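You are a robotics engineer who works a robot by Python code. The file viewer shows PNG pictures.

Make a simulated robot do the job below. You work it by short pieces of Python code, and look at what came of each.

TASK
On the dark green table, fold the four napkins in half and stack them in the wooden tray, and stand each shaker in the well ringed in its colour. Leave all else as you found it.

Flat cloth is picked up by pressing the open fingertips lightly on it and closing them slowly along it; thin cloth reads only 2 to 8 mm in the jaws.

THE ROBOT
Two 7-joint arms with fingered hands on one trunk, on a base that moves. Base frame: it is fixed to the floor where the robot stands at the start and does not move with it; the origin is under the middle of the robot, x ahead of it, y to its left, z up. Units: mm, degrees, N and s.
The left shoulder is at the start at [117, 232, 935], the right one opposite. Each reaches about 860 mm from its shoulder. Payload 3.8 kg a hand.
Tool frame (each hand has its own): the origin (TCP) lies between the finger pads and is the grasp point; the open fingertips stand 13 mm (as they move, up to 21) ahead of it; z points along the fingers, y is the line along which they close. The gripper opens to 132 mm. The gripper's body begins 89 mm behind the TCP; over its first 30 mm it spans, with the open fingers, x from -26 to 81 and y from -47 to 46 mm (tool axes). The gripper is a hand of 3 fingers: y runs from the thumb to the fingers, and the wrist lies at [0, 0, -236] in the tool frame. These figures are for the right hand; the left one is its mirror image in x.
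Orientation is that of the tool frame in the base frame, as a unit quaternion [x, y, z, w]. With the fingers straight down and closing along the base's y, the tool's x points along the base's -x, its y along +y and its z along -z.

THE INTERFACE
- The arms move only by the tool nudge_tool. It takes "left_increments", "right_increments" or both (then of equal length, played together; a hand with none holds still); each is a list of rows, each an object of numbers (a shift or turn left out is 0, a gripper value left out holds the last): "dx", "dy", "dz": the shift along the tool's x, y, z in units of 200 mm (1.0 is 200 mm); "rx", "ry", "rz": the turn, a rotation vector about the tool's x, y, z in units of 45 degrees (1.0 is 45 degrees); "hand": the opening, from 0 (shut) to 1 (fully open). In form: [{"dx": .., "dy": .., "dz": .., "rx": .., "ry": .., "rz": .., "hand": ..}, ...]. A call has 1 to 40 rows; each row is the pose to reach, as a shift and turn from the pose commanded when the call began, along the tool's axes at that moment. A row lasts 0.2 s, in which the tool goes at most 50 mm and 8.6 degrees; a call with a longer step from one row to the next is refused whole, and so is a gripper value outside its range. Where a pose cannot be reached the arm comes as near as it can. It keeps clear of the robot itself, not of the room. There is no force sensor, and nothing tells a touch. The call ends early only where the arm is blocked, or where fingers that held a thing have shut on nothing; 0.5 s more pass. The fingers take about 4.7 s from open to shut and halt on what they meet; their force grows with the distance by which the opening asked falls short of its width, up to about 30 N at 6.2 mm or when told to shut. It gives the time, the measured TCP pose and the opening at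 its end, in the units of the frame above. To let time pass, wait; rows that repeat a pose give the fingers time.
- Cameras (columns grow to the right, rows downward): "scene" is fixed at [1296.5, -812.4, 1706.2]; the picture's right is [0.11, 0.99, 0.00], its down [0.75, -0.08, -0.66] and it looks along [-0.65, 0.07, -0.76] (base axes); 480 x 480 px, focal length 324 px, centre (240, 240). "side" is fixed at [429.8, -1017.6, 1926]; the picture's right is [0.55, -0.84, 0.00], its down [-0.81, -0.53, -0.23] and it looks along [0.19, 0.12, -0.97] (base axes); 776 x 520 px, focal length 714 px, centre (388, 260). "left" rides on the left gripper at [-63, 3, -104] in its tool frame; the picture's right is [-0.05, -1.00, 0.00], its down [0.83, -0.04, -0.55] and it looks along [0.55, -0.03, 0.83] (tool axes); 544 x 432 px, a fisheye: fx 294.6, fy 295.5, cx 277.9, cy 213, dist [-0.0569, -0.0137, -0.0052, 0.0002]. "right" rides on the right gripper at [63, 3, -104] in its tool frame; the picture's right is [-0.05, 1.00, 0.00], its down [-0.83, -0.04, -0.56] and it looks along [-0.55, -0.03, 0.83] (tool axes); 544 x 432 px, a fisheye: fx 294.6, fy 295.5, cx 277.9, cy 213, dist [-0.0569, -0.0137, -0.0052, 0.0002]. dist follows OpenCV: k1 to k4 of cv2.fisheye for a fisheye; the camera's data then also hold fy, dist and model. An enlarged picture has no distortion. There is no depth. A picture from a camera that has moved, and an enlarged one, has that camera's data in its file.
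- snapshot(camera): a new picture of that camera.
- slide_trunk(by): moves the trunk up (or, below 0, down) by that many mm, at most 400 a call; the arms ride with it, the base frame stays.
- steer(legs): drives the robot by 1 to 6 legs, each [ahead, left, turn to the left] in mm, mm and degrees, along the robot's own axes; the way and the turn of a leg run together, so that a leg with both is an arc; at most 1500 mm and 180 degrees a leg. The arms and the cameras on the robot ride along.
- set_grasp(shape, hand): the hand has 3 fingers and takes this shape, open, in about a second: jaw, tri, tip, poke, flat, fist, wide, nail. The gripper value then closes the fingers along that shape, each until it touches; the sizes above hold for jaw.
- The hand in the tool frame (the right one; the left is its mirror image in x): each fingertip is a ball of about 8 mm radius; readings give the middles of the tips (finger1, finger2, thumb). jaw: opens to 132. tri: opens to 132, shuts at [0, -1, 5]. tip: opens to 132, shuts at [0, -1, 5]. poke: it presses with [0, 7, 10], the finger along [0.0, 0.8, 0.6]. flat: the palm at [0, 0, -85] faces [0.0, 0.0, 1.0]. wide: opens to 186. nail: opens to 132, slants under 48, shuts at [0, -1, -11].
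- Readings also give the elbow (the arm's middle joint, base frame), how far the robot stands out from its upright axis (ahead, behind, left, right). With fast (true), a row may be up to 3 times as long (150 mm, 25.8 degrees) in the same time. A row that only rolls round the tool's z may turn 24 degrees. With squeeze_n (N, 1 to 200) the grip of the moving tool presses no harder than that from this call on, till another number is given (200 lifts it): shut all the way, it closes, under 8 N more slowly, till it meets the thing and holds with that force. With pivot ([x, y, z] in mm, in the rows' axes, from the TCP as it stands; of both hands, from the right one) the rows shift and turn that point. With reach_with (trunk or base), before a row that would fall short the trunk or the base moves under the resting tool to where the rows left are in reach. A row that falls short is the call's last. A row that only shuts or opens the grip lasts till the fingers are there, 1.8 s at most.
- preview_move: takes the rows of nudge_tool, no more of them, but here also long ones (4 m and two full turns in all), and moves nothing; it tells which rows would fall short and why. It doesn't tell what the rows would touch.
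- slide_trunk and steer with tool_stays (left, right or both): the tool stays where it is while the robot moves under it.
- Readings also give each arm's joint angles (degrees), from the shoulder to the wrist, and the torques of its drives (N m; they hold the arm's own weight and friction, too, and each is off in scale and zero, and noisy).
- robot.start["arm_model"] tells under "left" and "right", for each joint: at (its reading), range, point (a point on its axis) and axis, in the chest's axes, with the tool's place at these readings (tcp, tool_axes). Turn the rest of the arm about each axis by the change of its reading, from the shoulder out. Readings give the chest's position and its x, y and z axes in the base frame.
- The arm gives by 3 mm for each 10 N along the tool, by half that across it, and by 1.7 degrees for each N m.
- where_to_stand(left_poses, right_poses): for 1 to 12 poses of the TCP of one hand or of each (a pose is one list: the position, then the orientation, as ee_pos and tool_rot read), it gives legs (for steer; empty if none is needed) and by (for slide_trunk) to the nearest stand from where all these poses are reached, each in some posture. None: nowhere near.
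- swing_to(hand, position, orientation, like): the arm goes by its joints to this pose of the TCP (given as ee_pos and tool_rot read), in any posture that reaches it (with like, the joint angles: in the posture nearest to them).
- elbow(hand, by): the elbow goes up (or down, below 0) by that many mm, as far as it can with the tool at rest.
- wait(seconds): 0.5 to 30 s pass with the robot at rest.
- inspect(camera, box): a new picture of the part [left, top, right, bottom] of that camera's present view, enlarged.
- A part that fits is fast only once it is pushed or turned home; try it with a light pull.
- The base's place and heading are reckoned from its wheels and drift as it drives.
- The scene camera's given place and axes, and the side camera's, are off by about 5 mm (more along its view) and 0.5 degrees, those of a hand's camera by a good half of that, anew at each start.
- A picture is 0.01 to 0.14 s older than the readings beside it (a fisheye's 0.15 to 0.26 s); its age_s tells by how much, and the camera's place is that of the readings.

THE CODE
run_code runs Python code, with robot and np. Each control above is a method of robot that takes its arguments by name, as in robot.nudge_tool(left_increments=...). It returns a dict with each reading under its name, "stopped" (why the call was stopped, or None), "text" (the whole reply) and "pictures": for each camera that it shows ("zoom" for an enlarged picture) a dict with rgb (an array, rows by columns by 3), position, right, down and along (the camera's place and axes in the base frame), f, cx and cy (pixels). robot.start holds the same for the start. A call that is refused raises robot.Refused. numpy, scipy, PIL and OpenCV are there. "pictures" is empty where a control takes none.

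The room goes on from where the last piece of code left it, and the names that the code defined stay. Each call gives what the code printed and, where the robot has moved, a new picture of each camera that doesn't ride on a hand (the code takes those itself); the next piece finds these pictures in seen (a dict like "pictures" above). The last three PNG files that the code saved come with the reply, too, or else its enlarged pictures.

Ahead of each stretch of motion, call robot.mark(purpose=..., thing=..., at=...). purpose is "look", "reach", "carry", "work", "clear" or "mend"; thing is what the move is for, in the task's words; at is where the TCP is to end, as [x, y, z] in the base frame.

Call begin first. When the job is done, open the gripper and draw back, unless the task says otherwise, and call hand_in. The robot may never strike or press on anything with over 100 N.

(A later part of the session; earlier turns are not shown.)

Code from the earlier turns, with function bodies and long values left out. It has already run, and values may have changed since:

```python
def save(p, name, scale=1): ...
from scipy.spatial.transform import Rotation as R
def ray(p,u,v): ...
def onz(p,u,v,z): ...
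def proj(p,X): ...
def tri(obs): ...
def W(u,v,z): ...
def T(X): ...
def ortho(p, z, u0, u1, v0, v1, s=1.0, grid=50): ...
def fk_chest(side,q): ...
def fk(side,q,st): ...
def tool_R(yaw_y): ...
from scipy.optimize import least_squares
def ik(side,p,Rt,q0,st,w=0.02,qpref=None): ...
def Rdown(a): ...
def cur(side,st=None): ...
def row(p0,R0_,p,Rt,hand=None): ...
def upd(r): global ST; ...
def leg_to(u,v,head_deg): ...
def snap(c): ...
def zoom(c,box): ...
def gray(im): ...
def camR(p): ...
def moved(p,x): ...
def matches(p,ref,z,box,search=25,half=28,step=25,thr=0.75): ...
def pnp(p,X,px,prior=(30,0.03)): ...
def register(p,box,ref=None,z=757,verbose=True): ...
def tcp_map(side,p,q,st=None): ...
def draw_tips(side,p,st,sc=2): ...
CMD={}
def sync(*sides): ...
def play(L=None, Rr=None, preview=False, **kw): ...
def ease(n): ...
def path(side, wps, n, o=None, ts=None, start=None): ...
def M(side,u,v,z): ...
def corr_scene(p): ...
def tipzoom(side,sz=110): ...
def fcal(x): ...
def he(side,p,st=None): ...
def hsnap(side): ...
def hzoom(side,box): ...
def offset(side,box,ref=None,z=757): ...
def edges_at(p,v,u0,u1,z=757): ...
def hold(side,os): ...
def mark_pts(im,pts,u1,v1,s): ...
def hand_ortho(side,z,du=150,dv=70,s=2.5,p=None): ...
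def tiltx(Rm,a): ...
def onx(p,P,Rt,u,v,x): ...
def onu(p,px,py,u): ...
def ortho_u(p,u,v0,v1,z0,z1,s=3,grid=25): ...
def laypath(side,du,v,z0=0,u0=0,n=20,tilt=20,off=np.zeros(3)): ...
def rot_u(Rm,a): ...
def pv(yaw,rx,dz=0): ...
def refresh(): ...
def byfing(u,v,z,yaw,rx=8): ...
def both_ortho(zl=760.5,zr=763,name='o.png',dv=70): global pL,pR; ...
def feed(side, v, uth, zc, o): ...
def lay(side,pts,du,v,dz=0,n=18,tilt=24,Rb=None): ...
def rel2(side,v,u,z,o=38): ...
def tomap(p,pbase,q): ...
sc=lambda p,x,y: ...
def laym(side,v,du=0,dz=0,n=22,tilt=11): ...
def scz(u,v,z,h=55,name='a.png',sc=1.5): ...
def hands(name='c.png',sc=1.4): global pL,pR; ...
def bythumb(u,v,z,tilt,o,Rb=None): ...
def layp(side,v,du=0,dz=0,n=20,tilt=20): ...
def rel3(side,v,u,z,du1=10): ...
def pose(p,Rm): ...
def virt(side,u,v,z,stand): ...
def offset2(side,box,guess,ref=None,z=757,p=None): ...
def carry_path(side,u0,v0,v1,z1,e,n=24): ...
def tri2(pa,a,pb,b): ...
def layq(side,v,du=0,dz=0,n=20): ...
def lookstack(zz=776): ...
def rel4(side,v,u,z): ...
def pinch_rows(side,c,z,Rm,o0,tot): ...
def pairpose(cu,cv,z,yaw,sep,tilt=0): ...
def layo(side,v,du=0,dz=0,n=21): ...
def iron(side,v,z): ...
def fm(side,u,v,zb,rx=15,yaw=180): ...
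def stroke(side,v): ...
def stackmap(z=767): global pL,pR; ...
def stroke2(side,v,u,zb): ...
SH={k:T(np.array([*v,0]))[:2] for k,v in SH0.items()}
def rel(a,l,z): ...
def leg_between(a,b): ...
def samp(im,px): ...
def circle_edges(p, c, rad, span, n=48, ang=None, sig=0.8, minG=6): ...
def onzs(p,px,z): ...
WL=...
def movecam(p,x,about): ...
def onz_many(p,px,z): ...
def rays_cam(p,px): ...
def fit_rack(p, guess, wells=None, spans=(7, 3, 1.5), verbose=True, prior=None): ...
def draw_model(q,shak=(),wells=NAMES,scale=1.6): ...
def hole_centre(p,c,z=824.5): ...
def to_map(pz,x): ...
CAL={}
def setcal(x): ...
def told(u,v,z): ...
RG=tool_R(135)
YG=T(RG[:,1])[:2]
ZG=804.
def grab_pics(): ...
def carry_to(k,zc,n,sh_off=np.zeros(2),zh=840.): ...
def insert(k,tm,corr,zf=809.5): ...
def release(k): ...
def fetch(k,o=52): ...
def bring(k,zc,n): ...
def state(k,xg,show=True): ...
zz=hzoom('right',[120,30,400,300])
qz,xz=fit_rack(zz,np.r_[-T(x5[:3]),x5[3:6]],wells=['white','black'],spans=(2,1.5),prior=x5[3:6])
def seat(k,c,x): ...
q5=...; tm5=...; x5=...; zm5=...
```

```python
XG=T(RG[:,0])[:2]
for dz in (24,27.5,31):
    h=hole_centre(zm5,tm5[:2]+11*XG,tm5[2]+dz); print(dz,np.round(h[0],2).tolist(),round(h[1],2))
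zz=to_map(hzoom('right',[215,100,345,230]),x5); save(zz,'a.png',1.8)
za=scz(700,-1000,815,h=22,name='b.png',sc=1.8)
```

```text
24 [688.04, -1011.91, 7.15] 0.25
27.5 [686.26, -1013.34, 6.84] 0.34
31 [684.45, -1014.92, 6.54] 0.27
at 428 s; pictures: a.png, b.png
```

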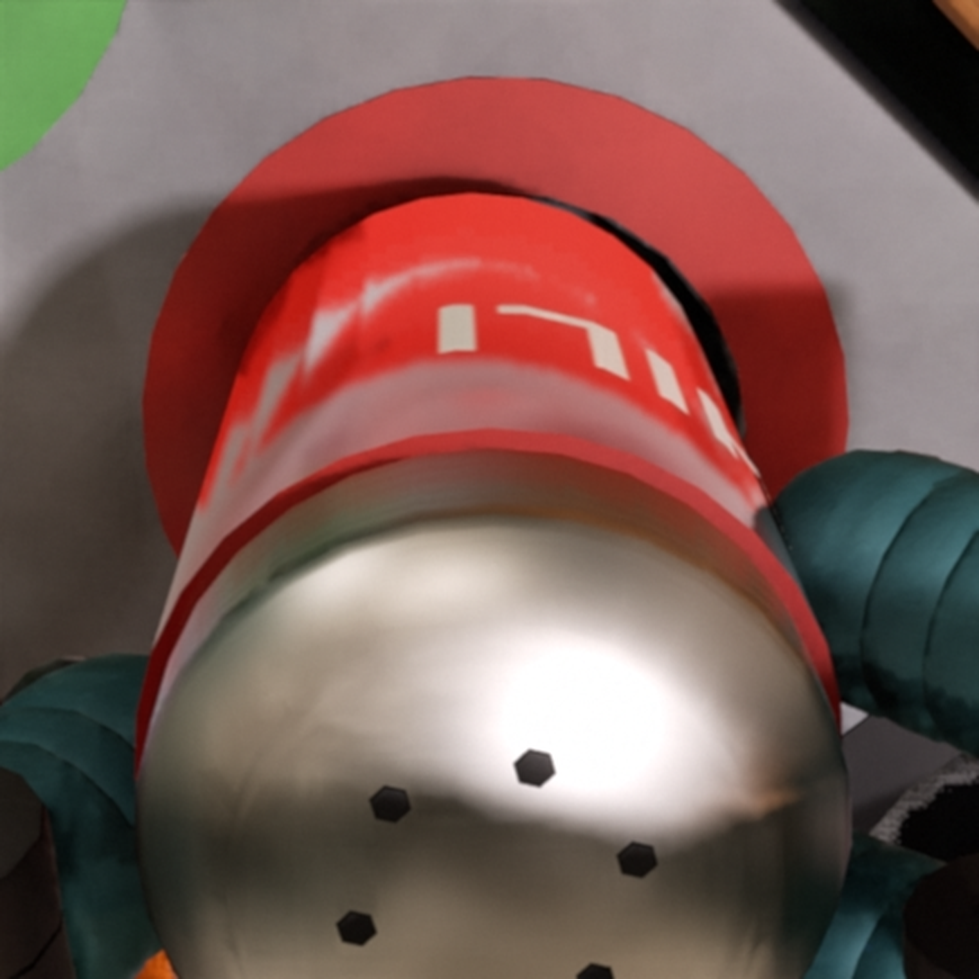

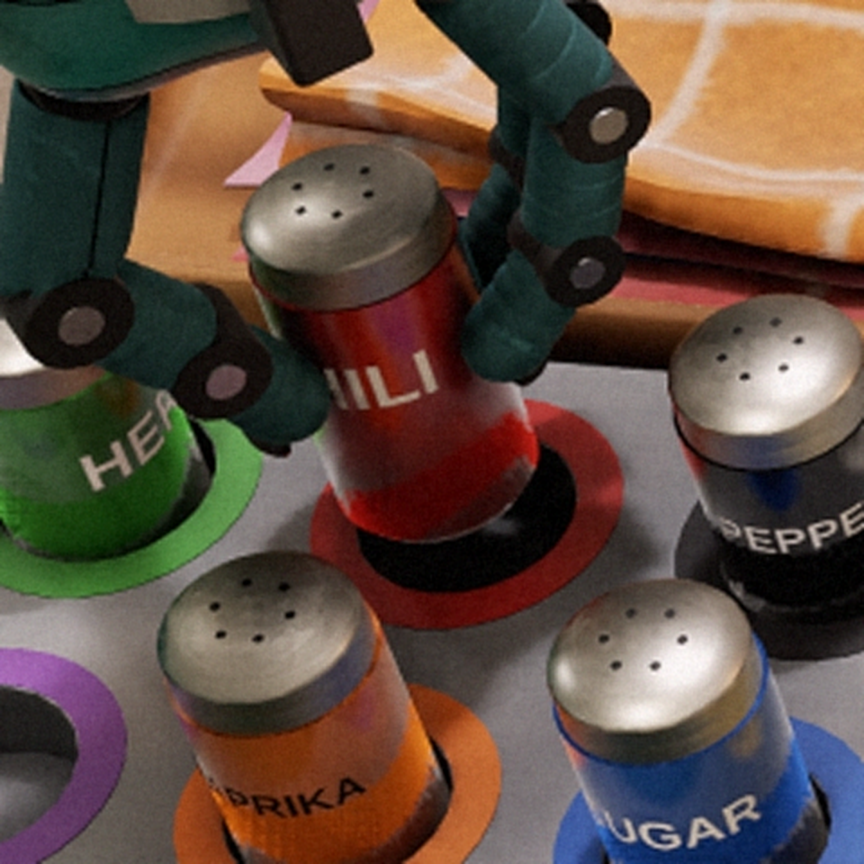

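```python
pts=np.array([(240,372),(290,275),(345,228),(415,198),(480,192),(550,205),(610,235),(660,272),(700,330)])/1.8
for z in (788,790,792):
    X=np.array([T(onz(zz,a,b,z)) for a,b in pts])[:,:2]
    s=least_squares(lambda c:np.linalg.norm(X-c,axis=1)-19,[692,-1010]); print(z,s.x.round(2).tolist(),s.fun.round(1))
zs=corr_scene(za)
def hc_px(p,px): return np.mean(np.array(px),0)/1.8
red_px=hc_px(zs,[(297,187),(329,167),(365,171),(369,195),(337,214),(301,211)])
blk_px=hc_px(zs,[(737,331),(775,322),(799,341),(784,368),(745,376),(722,357)])
org_px=hc_px(zs,[(246,582),(283,586),(290,615),(258,638),(222,635),(215,606)])
eb=T(onz(zs,*blk_px,837))[:2]-np.array([694.9,-934.7]); eo=T(onz(zs,*org_px,837))[:2]-np.array([766.3,-1006.7]); print(eb,eo)
for z in (863,865.5,868): print(z,T(onz(zs,*red_px,z))[:2]-(eb+eo)/2)
```

```text
788 [693.33, -1009.72] [ 0.4  0.1 -0.  -0.  -0.1 -0.2 -0.2  0.2  0.5]
790 [692.94, -1010.01] [ 0.2  0.   0.   0.  -0.  -0.2 -0.2  0.1  0.3]
792 [692.56, -1010.29] [ 0.1  0.   0.   0.1  0.  -0.1 -0.2  0.1  0.2]
[ 1.2 -1.5] [ 1.8 -0.9]
863 [  687.2 -1012.6]
865.5 [  689.4 -1011.1]
868 [  691.7 -1009.6]
at 428 s; pictures: none, as the robot has not moved
```

```python
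top=np.array([687.9,-1012.0,863.7]); bot=np.array([693.3,-1009.7,787.7])
ax=W(*(top-bot)); ax/=np.linalg.norm(ax); rv=np.cross(ax,[0,0,1.]); Rc=R.from_rotvec(rv/np.linalg.norm(rv)*np.arcsin(np.linalg.norm(rv))).as_matrix()
p0=CMD['right'][0]; arm=W(*(tm5-bot)); Rn=Rc@RG
p1=p0-arm+Rc@arm+W(*(WL['red']-bot[:2]+np.array([0.3,0])),0)
print(T(p1-p0),np.degrees(np.linalg.norm(rv)))
pe=p1.copy(); pe[2]=p1[2]-26.5
seq=path('right',[(p1,Rn)],3)+[(p1-np.array([0,0,1.]),Rn,None)]
r=play(Rr=seq)
snap('right'); p=hsnap('right'); q,x=fit_rack(p,np.r_[-T(x5[:3]),x5[3:6]],spans=(3,2,1.5)); tm=T(cur('right')[0])+T(x[:3])
zm=to_map(hzoom('right',[170,60,390,320]),x); h=hole_centre(zm,WL['red'],863); print(tm,h)
save(draw_model(zm,[(WL['red'],789)],wells=['red'],scale=1.8),'a.png')
```

```text
[ 5.8  4.7 -0.5] 4.4117649023528385
right at [  691.5 -1011.7   842.6] err [ 0.9 -0.2 -0.2] 0.1 deg grip 28.5 tips [[12.0, 25.9, 4.6], [-11.8, 18.1, 4.2], [-0.4, -21.6, 4.1]] q [147.7, 44.6, -81.9, 97.4, 115.5, -87.0, 39.8]
inl 234 of 345 med 0.3 OFF [-10.9  -9.2   4. ] rot [-1.1  0.1 -1.3]
[  702.4 -1002.4   838.6] (array([  696.5, -1006.6,     7. ]), np.float64(0.07777201181495297), 6)
at 429 s; pictures: scene, side, a.png
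```

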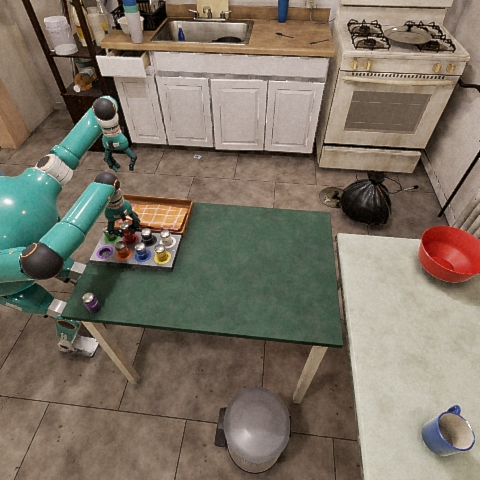

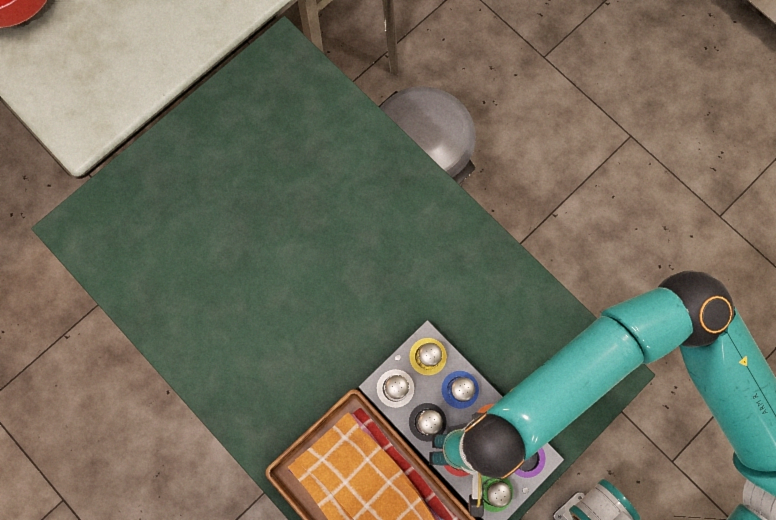

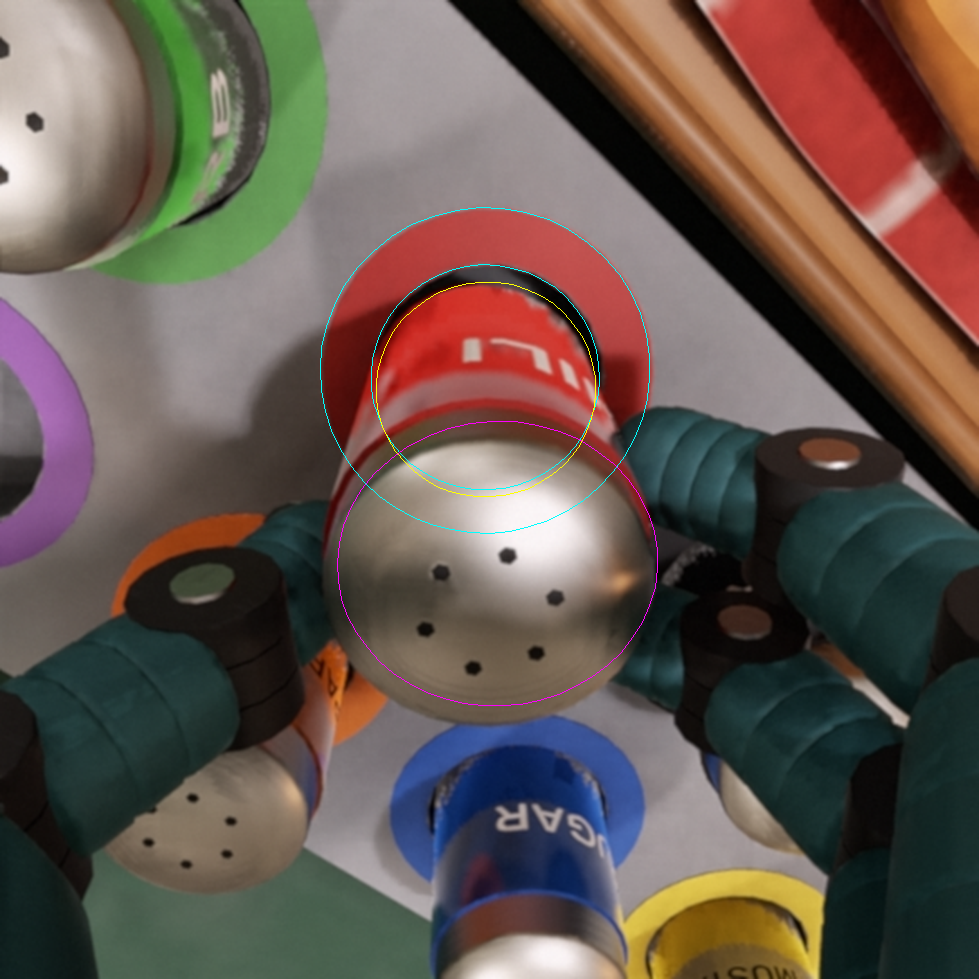

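```python
p0=CMD['right'][0]; pm=p0+W(-0.7,0.4,-1.5); pe=p0+W(-0.7,0.4,-26)
r=play(Rr=[(pm,Rn,None)]+path('right',[(pe,Rn)],6,start=(pm,Rn)))
snap('right'); p=hsnap('right'); q,x=fit_rack(p,np.r_[-T(x[:3]),x[3:6]],spans=(3,2,1.5)); tm=T(cur('right')[0])+T(x[:3])
zm=to_map(hzoom('right',[170,60,390,320]),x); h=hole_centre(zm,WL['red'],837.5); print(tm,h)
save(draw_model(zm,[],wells=['red'],scale=1.5),'a.png')
```

```text
right at [  690.  -1011.1   817.6] err [0.2 0.  0.8] 0.2 deg grip 28.5 tips [[12.0, 25.9, 4.6], [-11.8, 18.1, 4.2], [-0.4, -21.6, 4.1]] q [145.4, 44.2, -82.8, 99.1, 113.1, -84.8, 40.8]
inl 236 of 349 med 0.31 OFF [-11.3  -8.8   3.8] rot [-1.1 -0.3 -1.2]
[  701.3 -1002.3   813.8] (array([  695.4, -1006.6,     7.1]), np.float64(0.11844029306040049), 6)
at 431 s; pictures: scene, side, a.png
```

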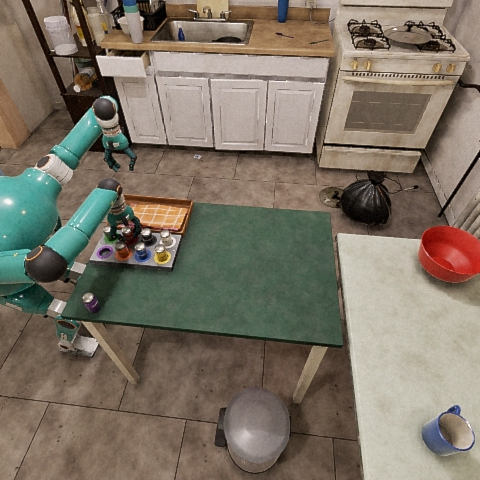

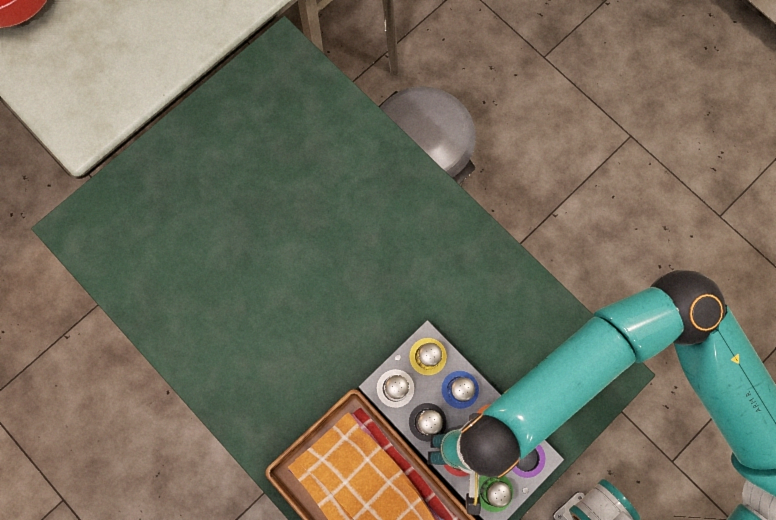

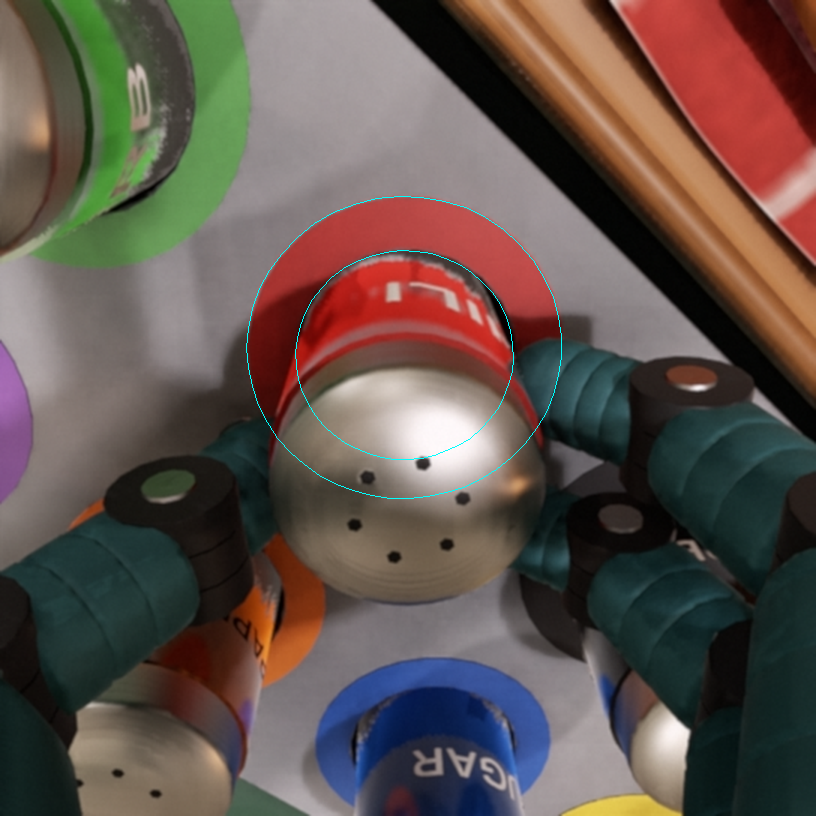

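```python
setcal(np.r_[x[:2],-4.3,x[3:]])
robot.mark(purpose='clear',thing='red shaker',at=[float(v) for v in CMD['right'][0]+np.array([0,0,55])])
r=play(Rr=hold('right',[45]))
k='purple'; g=told(*(SH[k]-0.4*YG+1.2*XG),ZG)+W(-0.2,0,0); p0=CMD['right'][0]; zc=870+CAL['off'][2]
ps=p0+W(-4,-3,0); d=g-ps; d[2]=0; L_=np.linalg.norm(d); e=d/L_
def at(s,z): q_=ps+e*s; q_[2]=z; return (q_,RG)
seq=path('right',[at(0,zc-24),at(4,zc-8),at(25,zc+2),at(L_/2,zc+6),at(L_-25,zc+2),at(L_-3,zc-10),at(L_,zc-26),(g,RG)],21,o=54)
seq=[(a,b,45 if i<4 else 54) for i,(a,b,c) in enumerate(seq)]
robot.mark(purpose='reach',thing='purple shaker',at=[float(v) for v in g])
r=play(Rr=seq+[(g,RG,54),(g,RG,0)],squeeze_n=12)
save(hzoom('right',[170,60,390,320]),'b.png',1.2)
if not r['stopped'] and 27<r['right_grip_width']<35 and abs(r['right_fingertips'][0][1]-r['right_fingertips'][1][1])<4:
    x5,tm5,hc5,zm5,q5=bring('purple',868,15)
```

```text
right at [  690.1 -1011.5   816.9] err [ 0.2 -0.4  0.1] 0.1 deg grip 43.7 tips [[11.8, 31.6, 5.3], [-12.4, 28.5, 4.6], [-0.3, -31.2, 3.9]] q [145.4, 44.2, -82.9, 99.1, 113.0, -84.8, 40.8]
right at [  968.1 -1039.3   808.1] err [ 0.6  0.1 -0.2] 0.1 deg grip 30.8 tips [[12.3, 21.6, 5.6], [-12.5, 23.1, 5.3], [0.0, -25.8, 3.8]] q [139.9, 92.1, -83.5, 126.6, 111.3, -91.3, 19.9]
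right at [  756.9 -1086.5   844.4] err [-0.2 -0.3  0.1] 0.2 deg grip 30.4 tips [[12.0, 23.0, 5.9], [-12.1, 21.9, 4.6], [0.0, -25.8, 3.8]] q [150.8, 55.0, -80.5, 118.9, 118.4, -87.2, 51.0]
inl 165 of 277 med 0.34 OFF [-11.6  -7.5   5.8] rot [-0.9  0.4 -1.3]
tcp map [768.48, -1079.02, 838.63] holes [769.05, -1079.04, 6.98] 0.04 well [767.2, -1078.6]
at 442 s; pictures: scene, side, b.png, a.png
```

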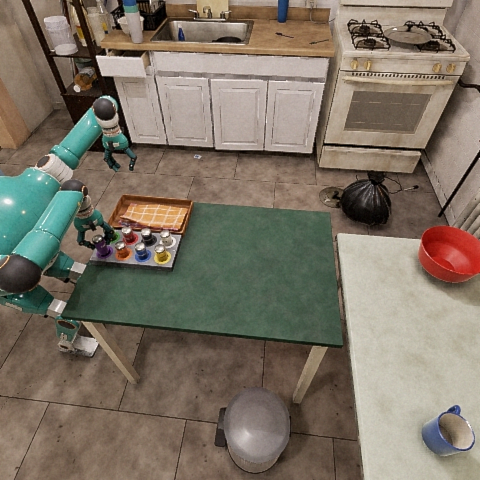

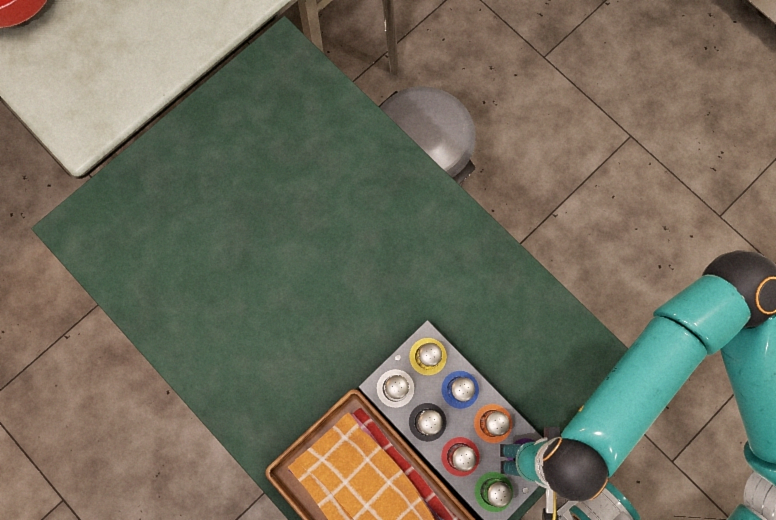

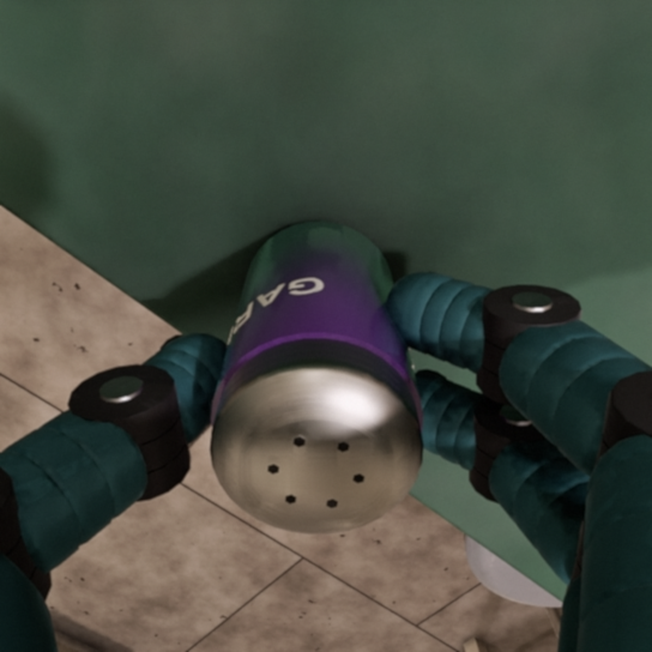

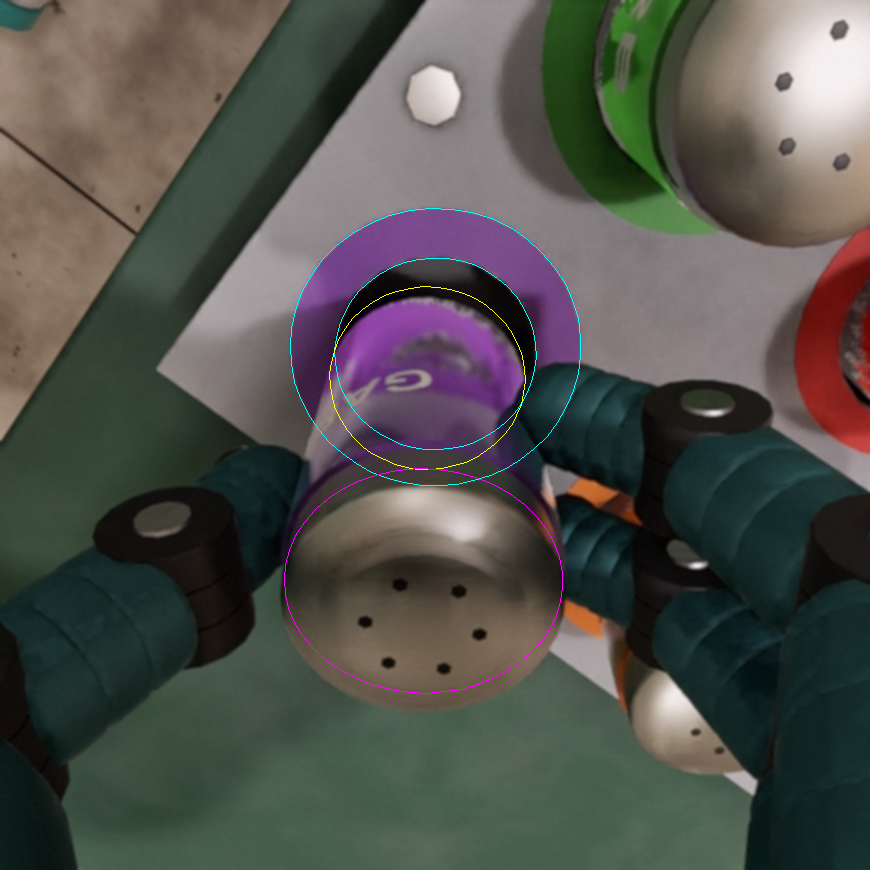

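```python
if seat('purple',(769.8,-1078.1),x5):
    release('purple')
    p0=CMD['right'][0]
    seq=path('right',[(p0+W(0,0,40),RG),(p0+W(25,-5,85),RG),(p0+W(190,-20,130),RG)],14,o=54)
    seq=[(a,b,54 if i<5 else 110) for i,(a,b,c) in enumerate(seq)]
    robot.mark(purpose='clear',thing='purple shaker',at=[float(v) for v in seq[-1][0]])
    print(play(Rr=seq,preview=True)[:60])
    r=play(Rr=seq,squeeze_n=200)
    za=scz(660,-975,790,h=58,sc=2.2)
    zd=zoom('side',[255,310,575,520]); save(zd,'b.png',1.5)
```

```text
corr [-2.6 -0.5]
right at [  754.4 -1086.7   815.8] err [-0.1  0.   1. ] 0.3 deg grip 30.4 tips [[12.0, 23.0, 5.9], [-12.1, 21.9, 4.6], [0.0, -25.8, 3.8]] q [148.9, 54.1, -83.2, 121.1, 115.0, -83.7, 52.4]
inl 139 of 253 med 0.42 OFF [-10.8  -7.2   5.3] rot [-0.9  0.1 -1.2]
tcp map [765.17, -1079.52, 810.46] holes [766.11, -1079.52, 7.01] 0.09 well [767.2, -1078.6]
 seated True
right at [  754.5 -1086.8   814.4] err [ 0.  -0.  -0.4] 0.2 deg grip 51.9 tips [[11.7, 34.0, 5.5], [-11.3, 32.5, 5.0], [0.0, -35.3, 3.7]] q [148.8, 54.1, -83.3, 121.2, 114.9, -83.6, 52.4]
every row is in reach
right fingertips at the last pose, as 
right at [  945.1 -1107.6   943.9] err [ 0.6 -0.8 -0.9] 0.3 deg grip 106.9 tips [[12.7, 63.0, 4.9], [-11.6, 63.2, 5.1], [0.3, -63.7, 3.6]] q [155.2, 88.9, -71.0, 123.3, 131.9, -107.9, 31.2]
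at 448 s; pictures: scene, side, a.png, b.png
```

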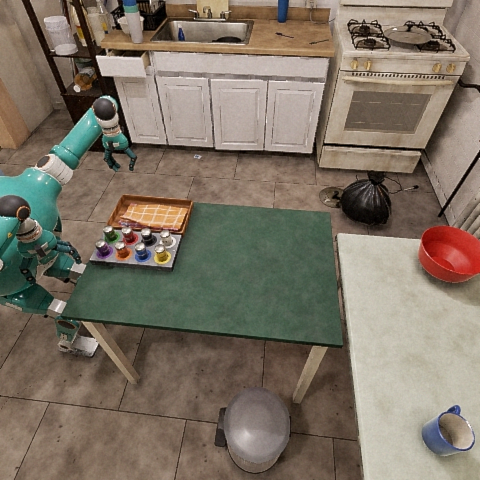

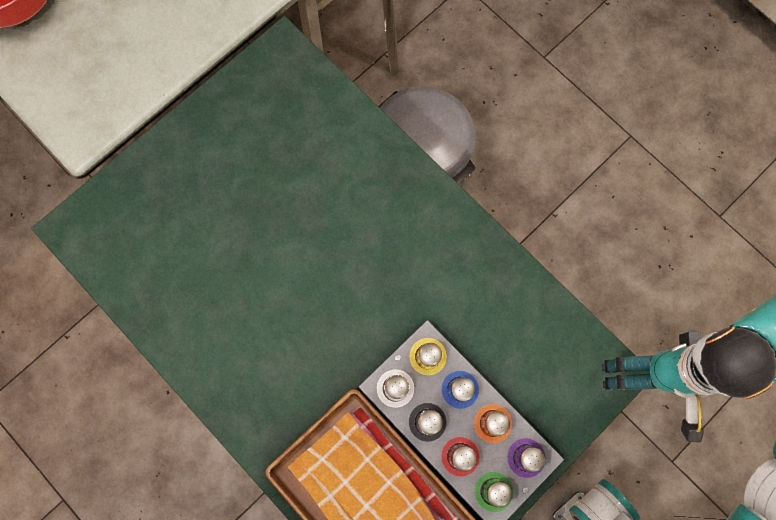

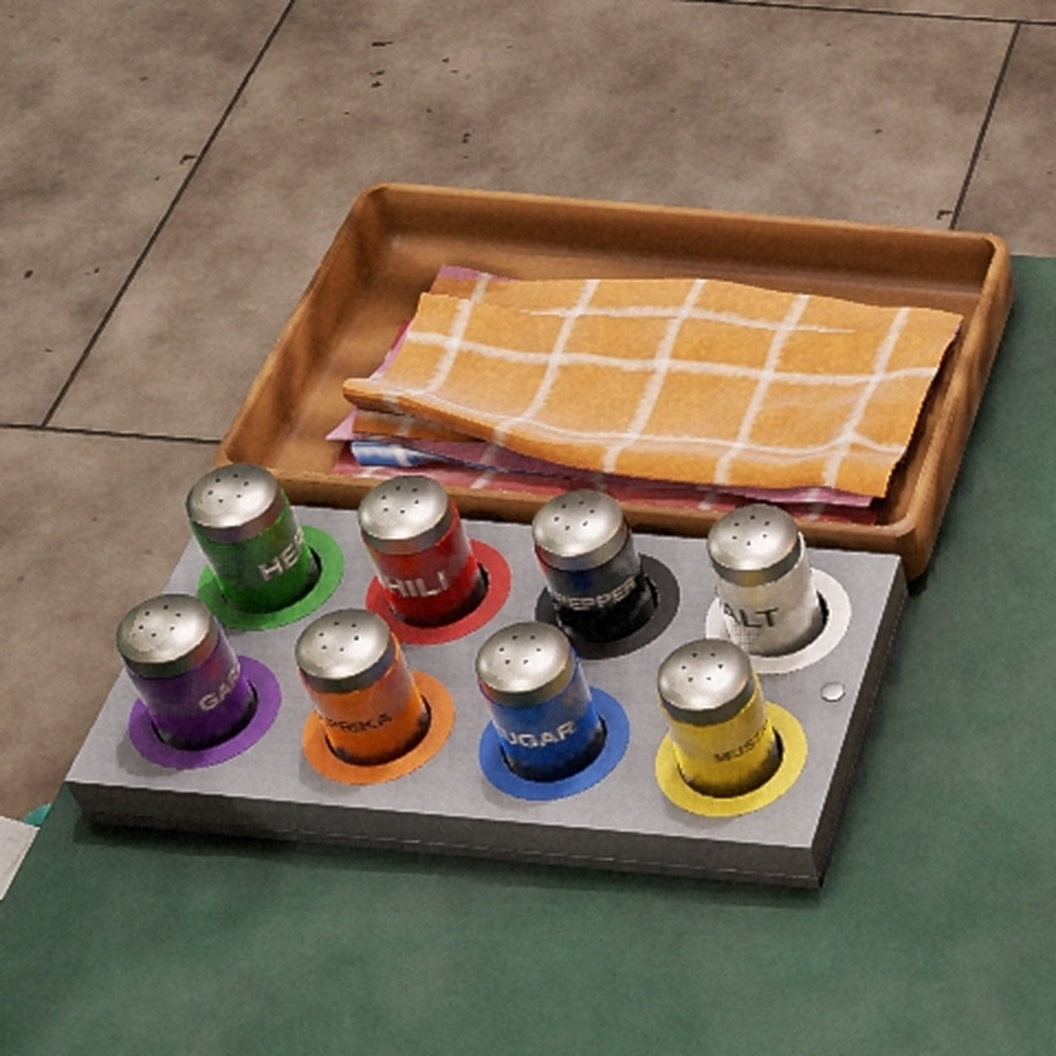

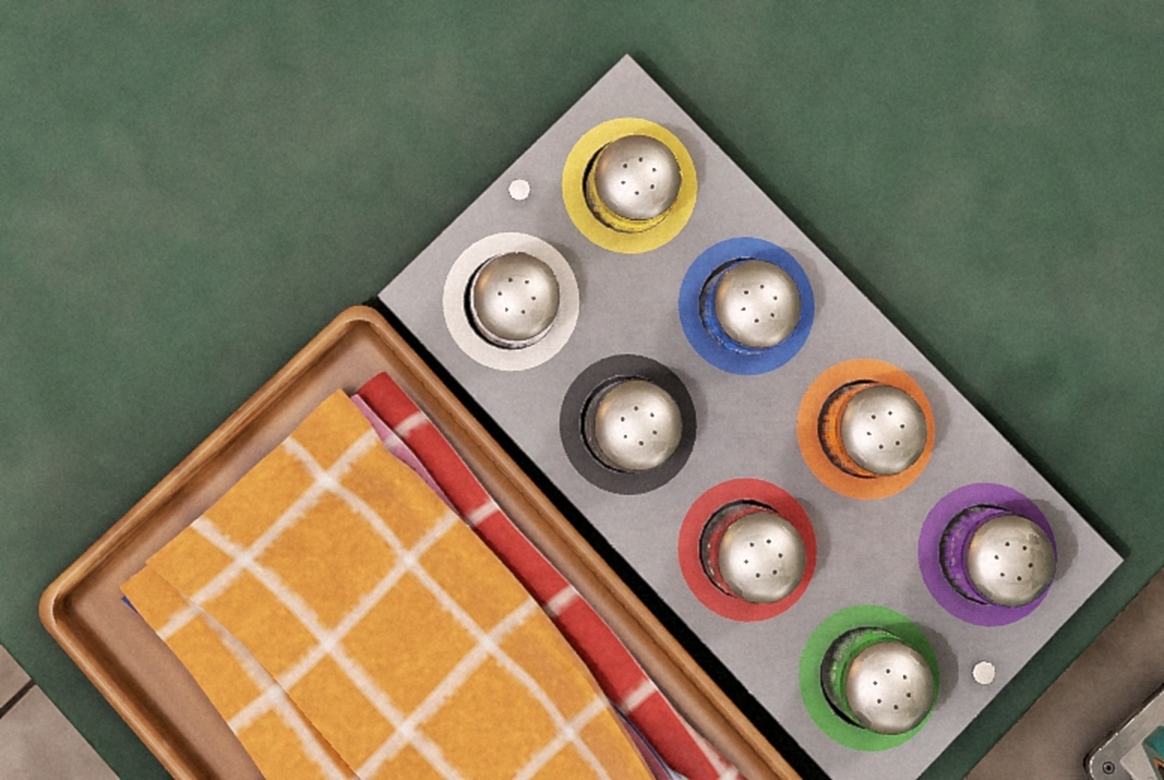

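```python
from PIL import Image
import numpy as np
a = robot.snapshot(camera="scene")["pictures"]["scene"]["rgb"]
b = robot.snapshot(camera="side")["pictures"]["side"]["rgb"]
a0 = robot.start["pictures"]["scene"]["rgb"]
b0 = robot.start["pictures"]["side"]["rgb"]
Image.fromarray(np.hstack([a0,a]).astype(np.uint8)).resize((1440,720),Image.LANCZOS).save("final_scene_cmp.png")
Image.fromarray(np.vstack([b0,b]).astype(np.uint8)).resize((1164,1560),Image.LANCZOS).save("final_side_cmp.png")
print("ok")
```

```text
ok
at 448 s; pictures: final_scene_cmp.png, final_side_cmp.png
```

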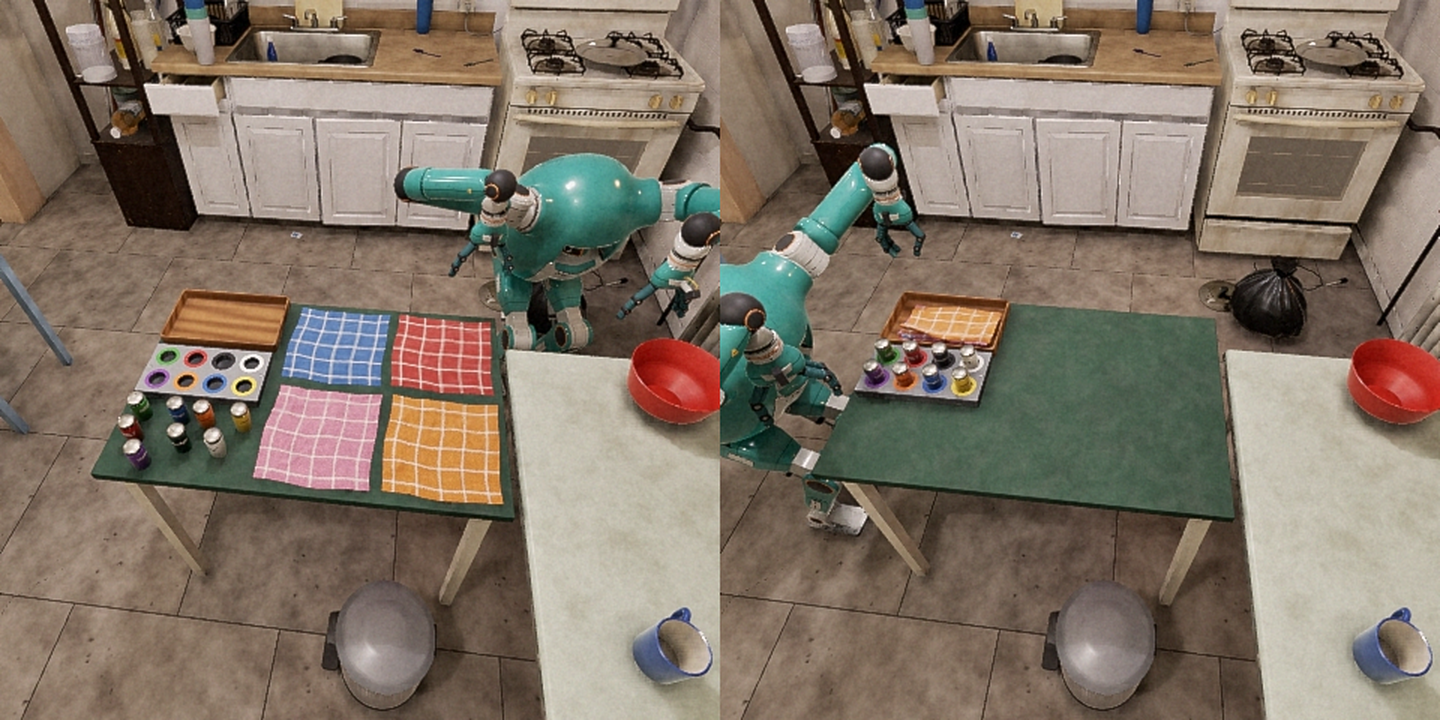

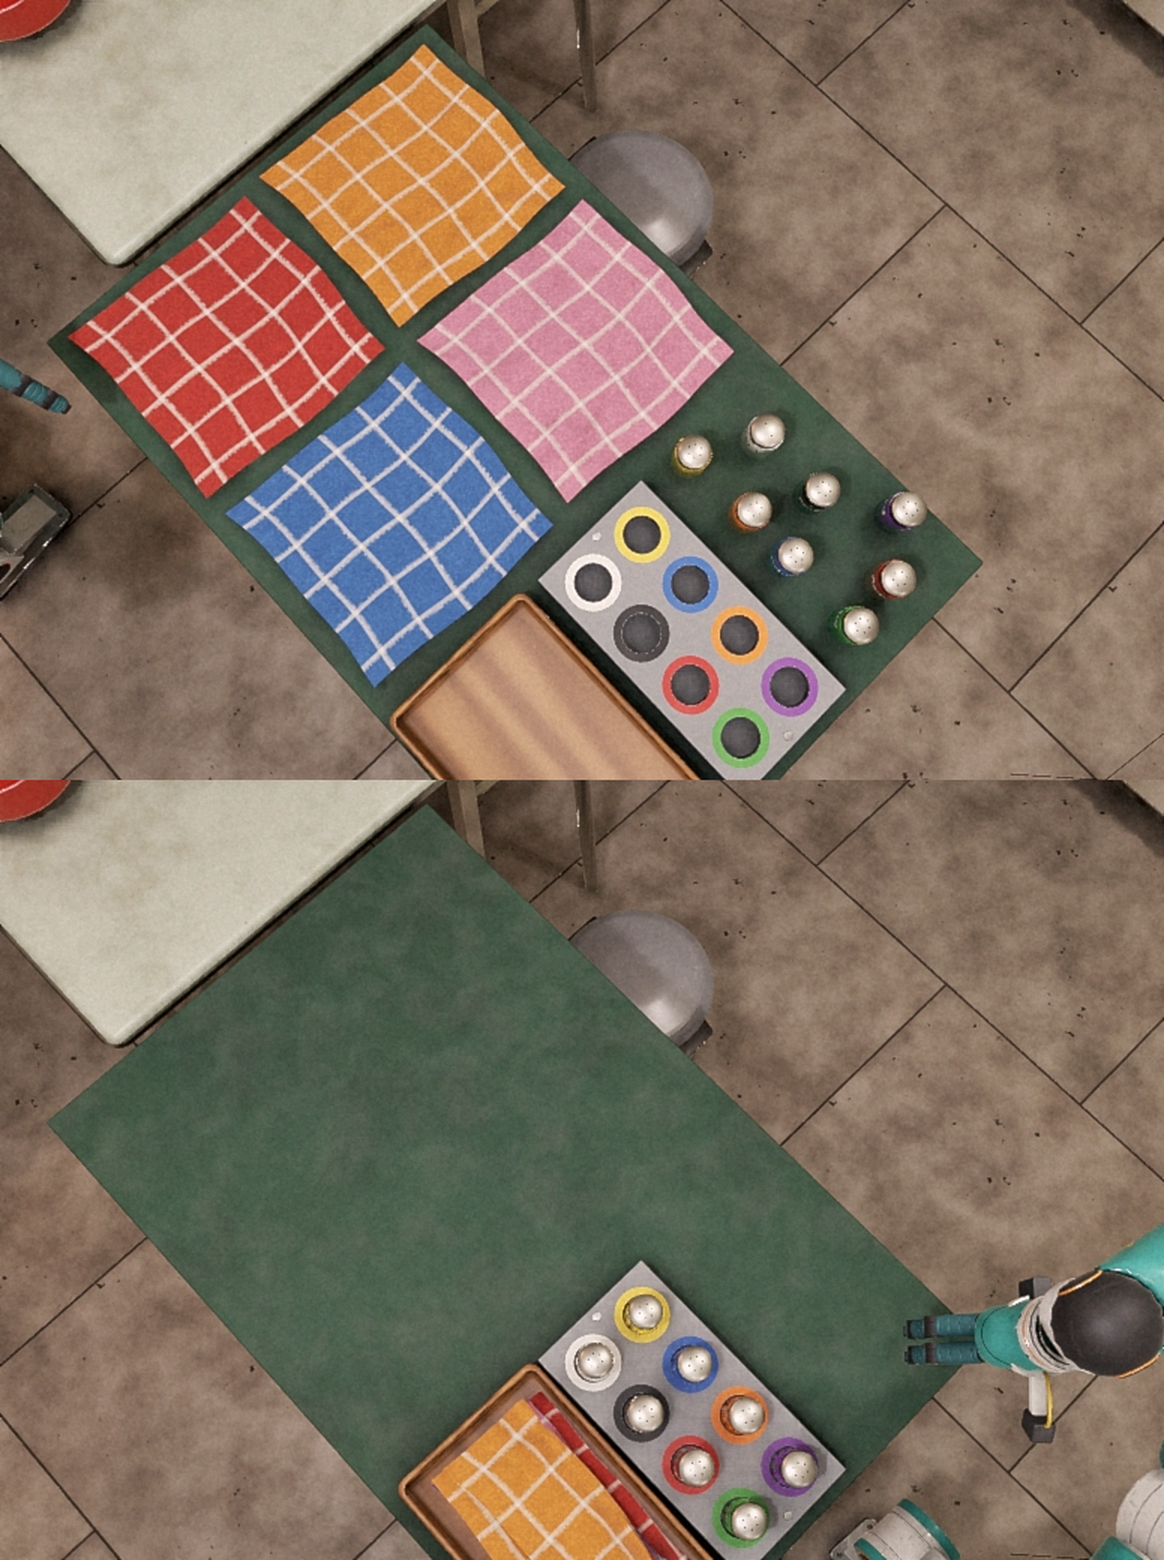

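```python
l = robot.snapshot(camera="left")["pictures"]["left"]["rgb"]
r = robot.snapshot(camera="right")["pictures"]["right"]["rgb"]
Image.fromarray(np.hstack([l,r]).astype(np.uint8)).resize((1632,648),Image.LANCZOS).save("final_hands.png")
z = robot.inspect(camera="scene", box=[0,130,220,350])["pictures"]["zoom"]["rgb"]
z0 = Image.fromarray(a0.astype(np.uint8)).crop((0,130,220,350)).resize((800,800),Image.LANCZOS)
z1 = Image.fromarray(z.astype(np.uint8)).resize((800,800),Image.LANCZOS)
Image.fromarray(np.hstack([np.array(z0),np.array(z1)])).save("final_zoom_cmp.png")
cs = robot.start["pictures"]["side"]
def _bp(u,v,zz):
    d = np.array(cs["along"])+np.array(cs["right"])*(u-cs["cx"])/cs["f"]+np.array(cs["down"])*(v-cs["cy"])/cs["f"]
    p = np.array(cs["position"]); return p+d*(zz-p[2])/d[2]
for (p0,p1) in [((520,595),(530,585)),((390,722),(398,711))]:
    q0=_bp(p0[0]/1.5,p0[1]/1.5,780); q1=_bp(p1[0]/1.5,p1[1]/1.5,780)
    print(q0.round(), q1.round(), np.linalg.norm(q1-q0).round(1))
```

```text
[ 432. -939.  780.] [ 446. -942.  780.] 14.7
[ 253. -899.  780.] [ 266. -899.  780.] 13.3
at 448 s; pictures: final_hands.png, final_zoom_cmp.png
```

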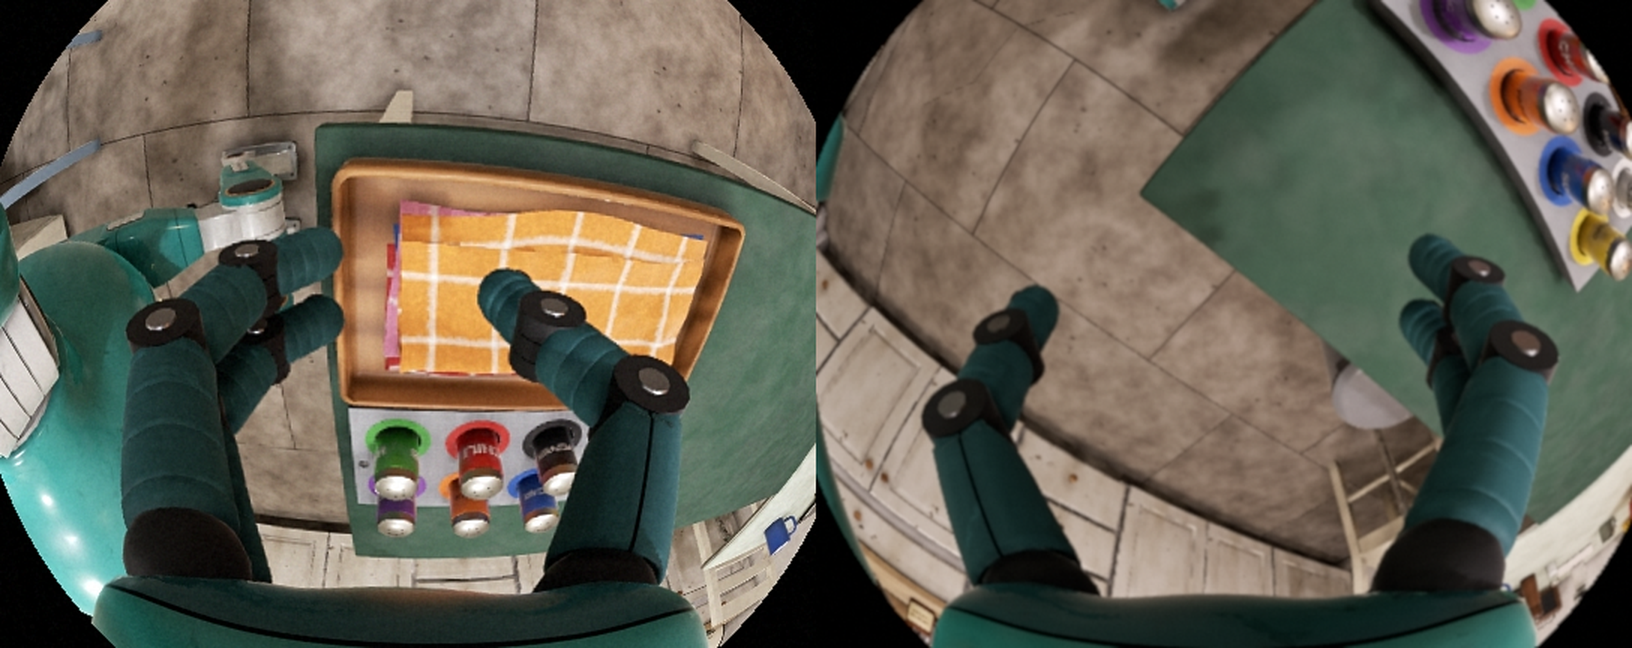

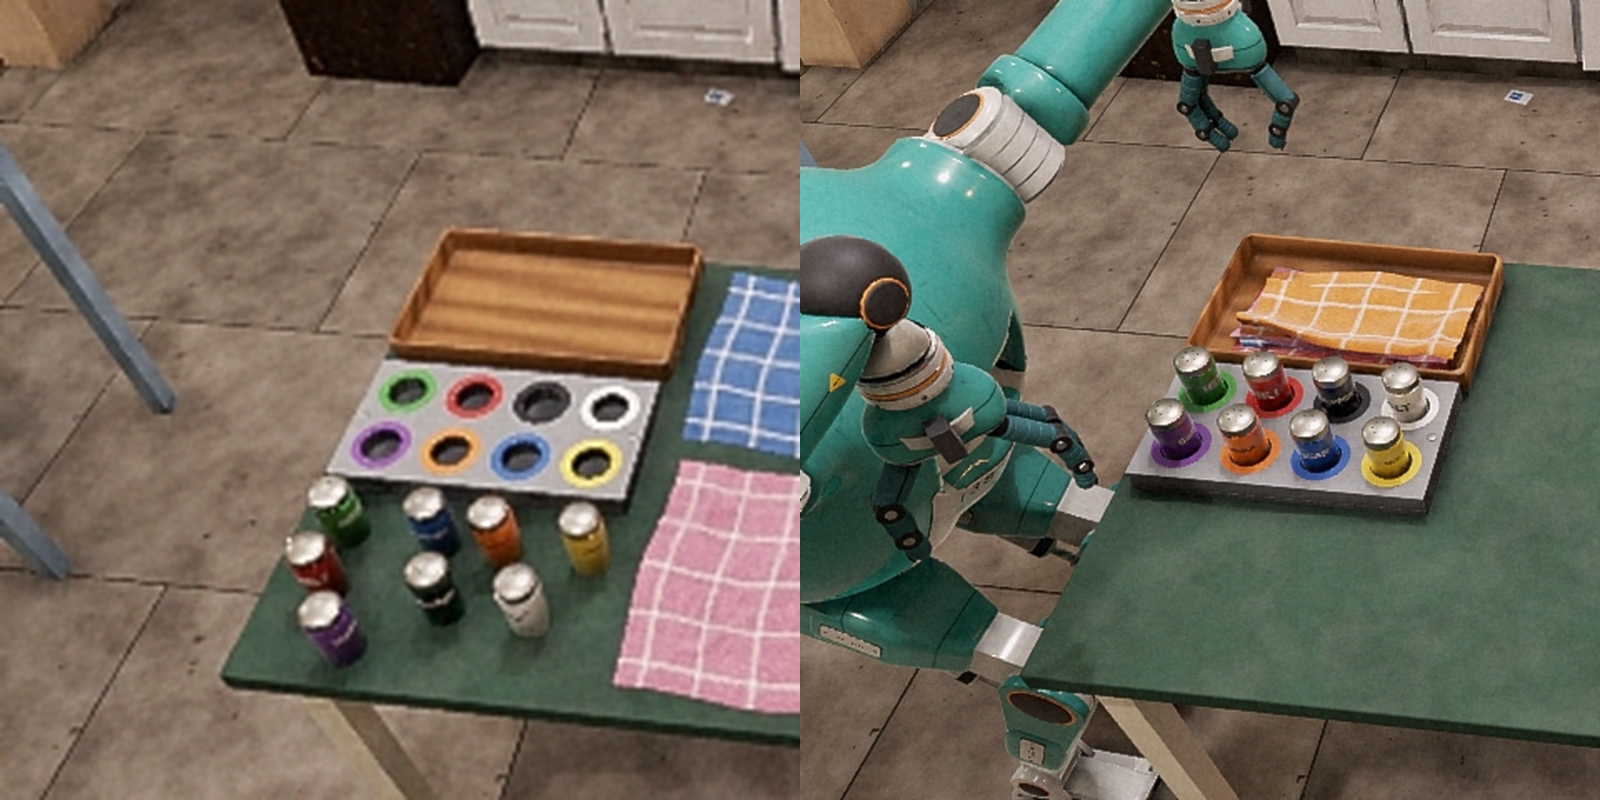

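Request:
hand_in()

```text
Handed in.
```

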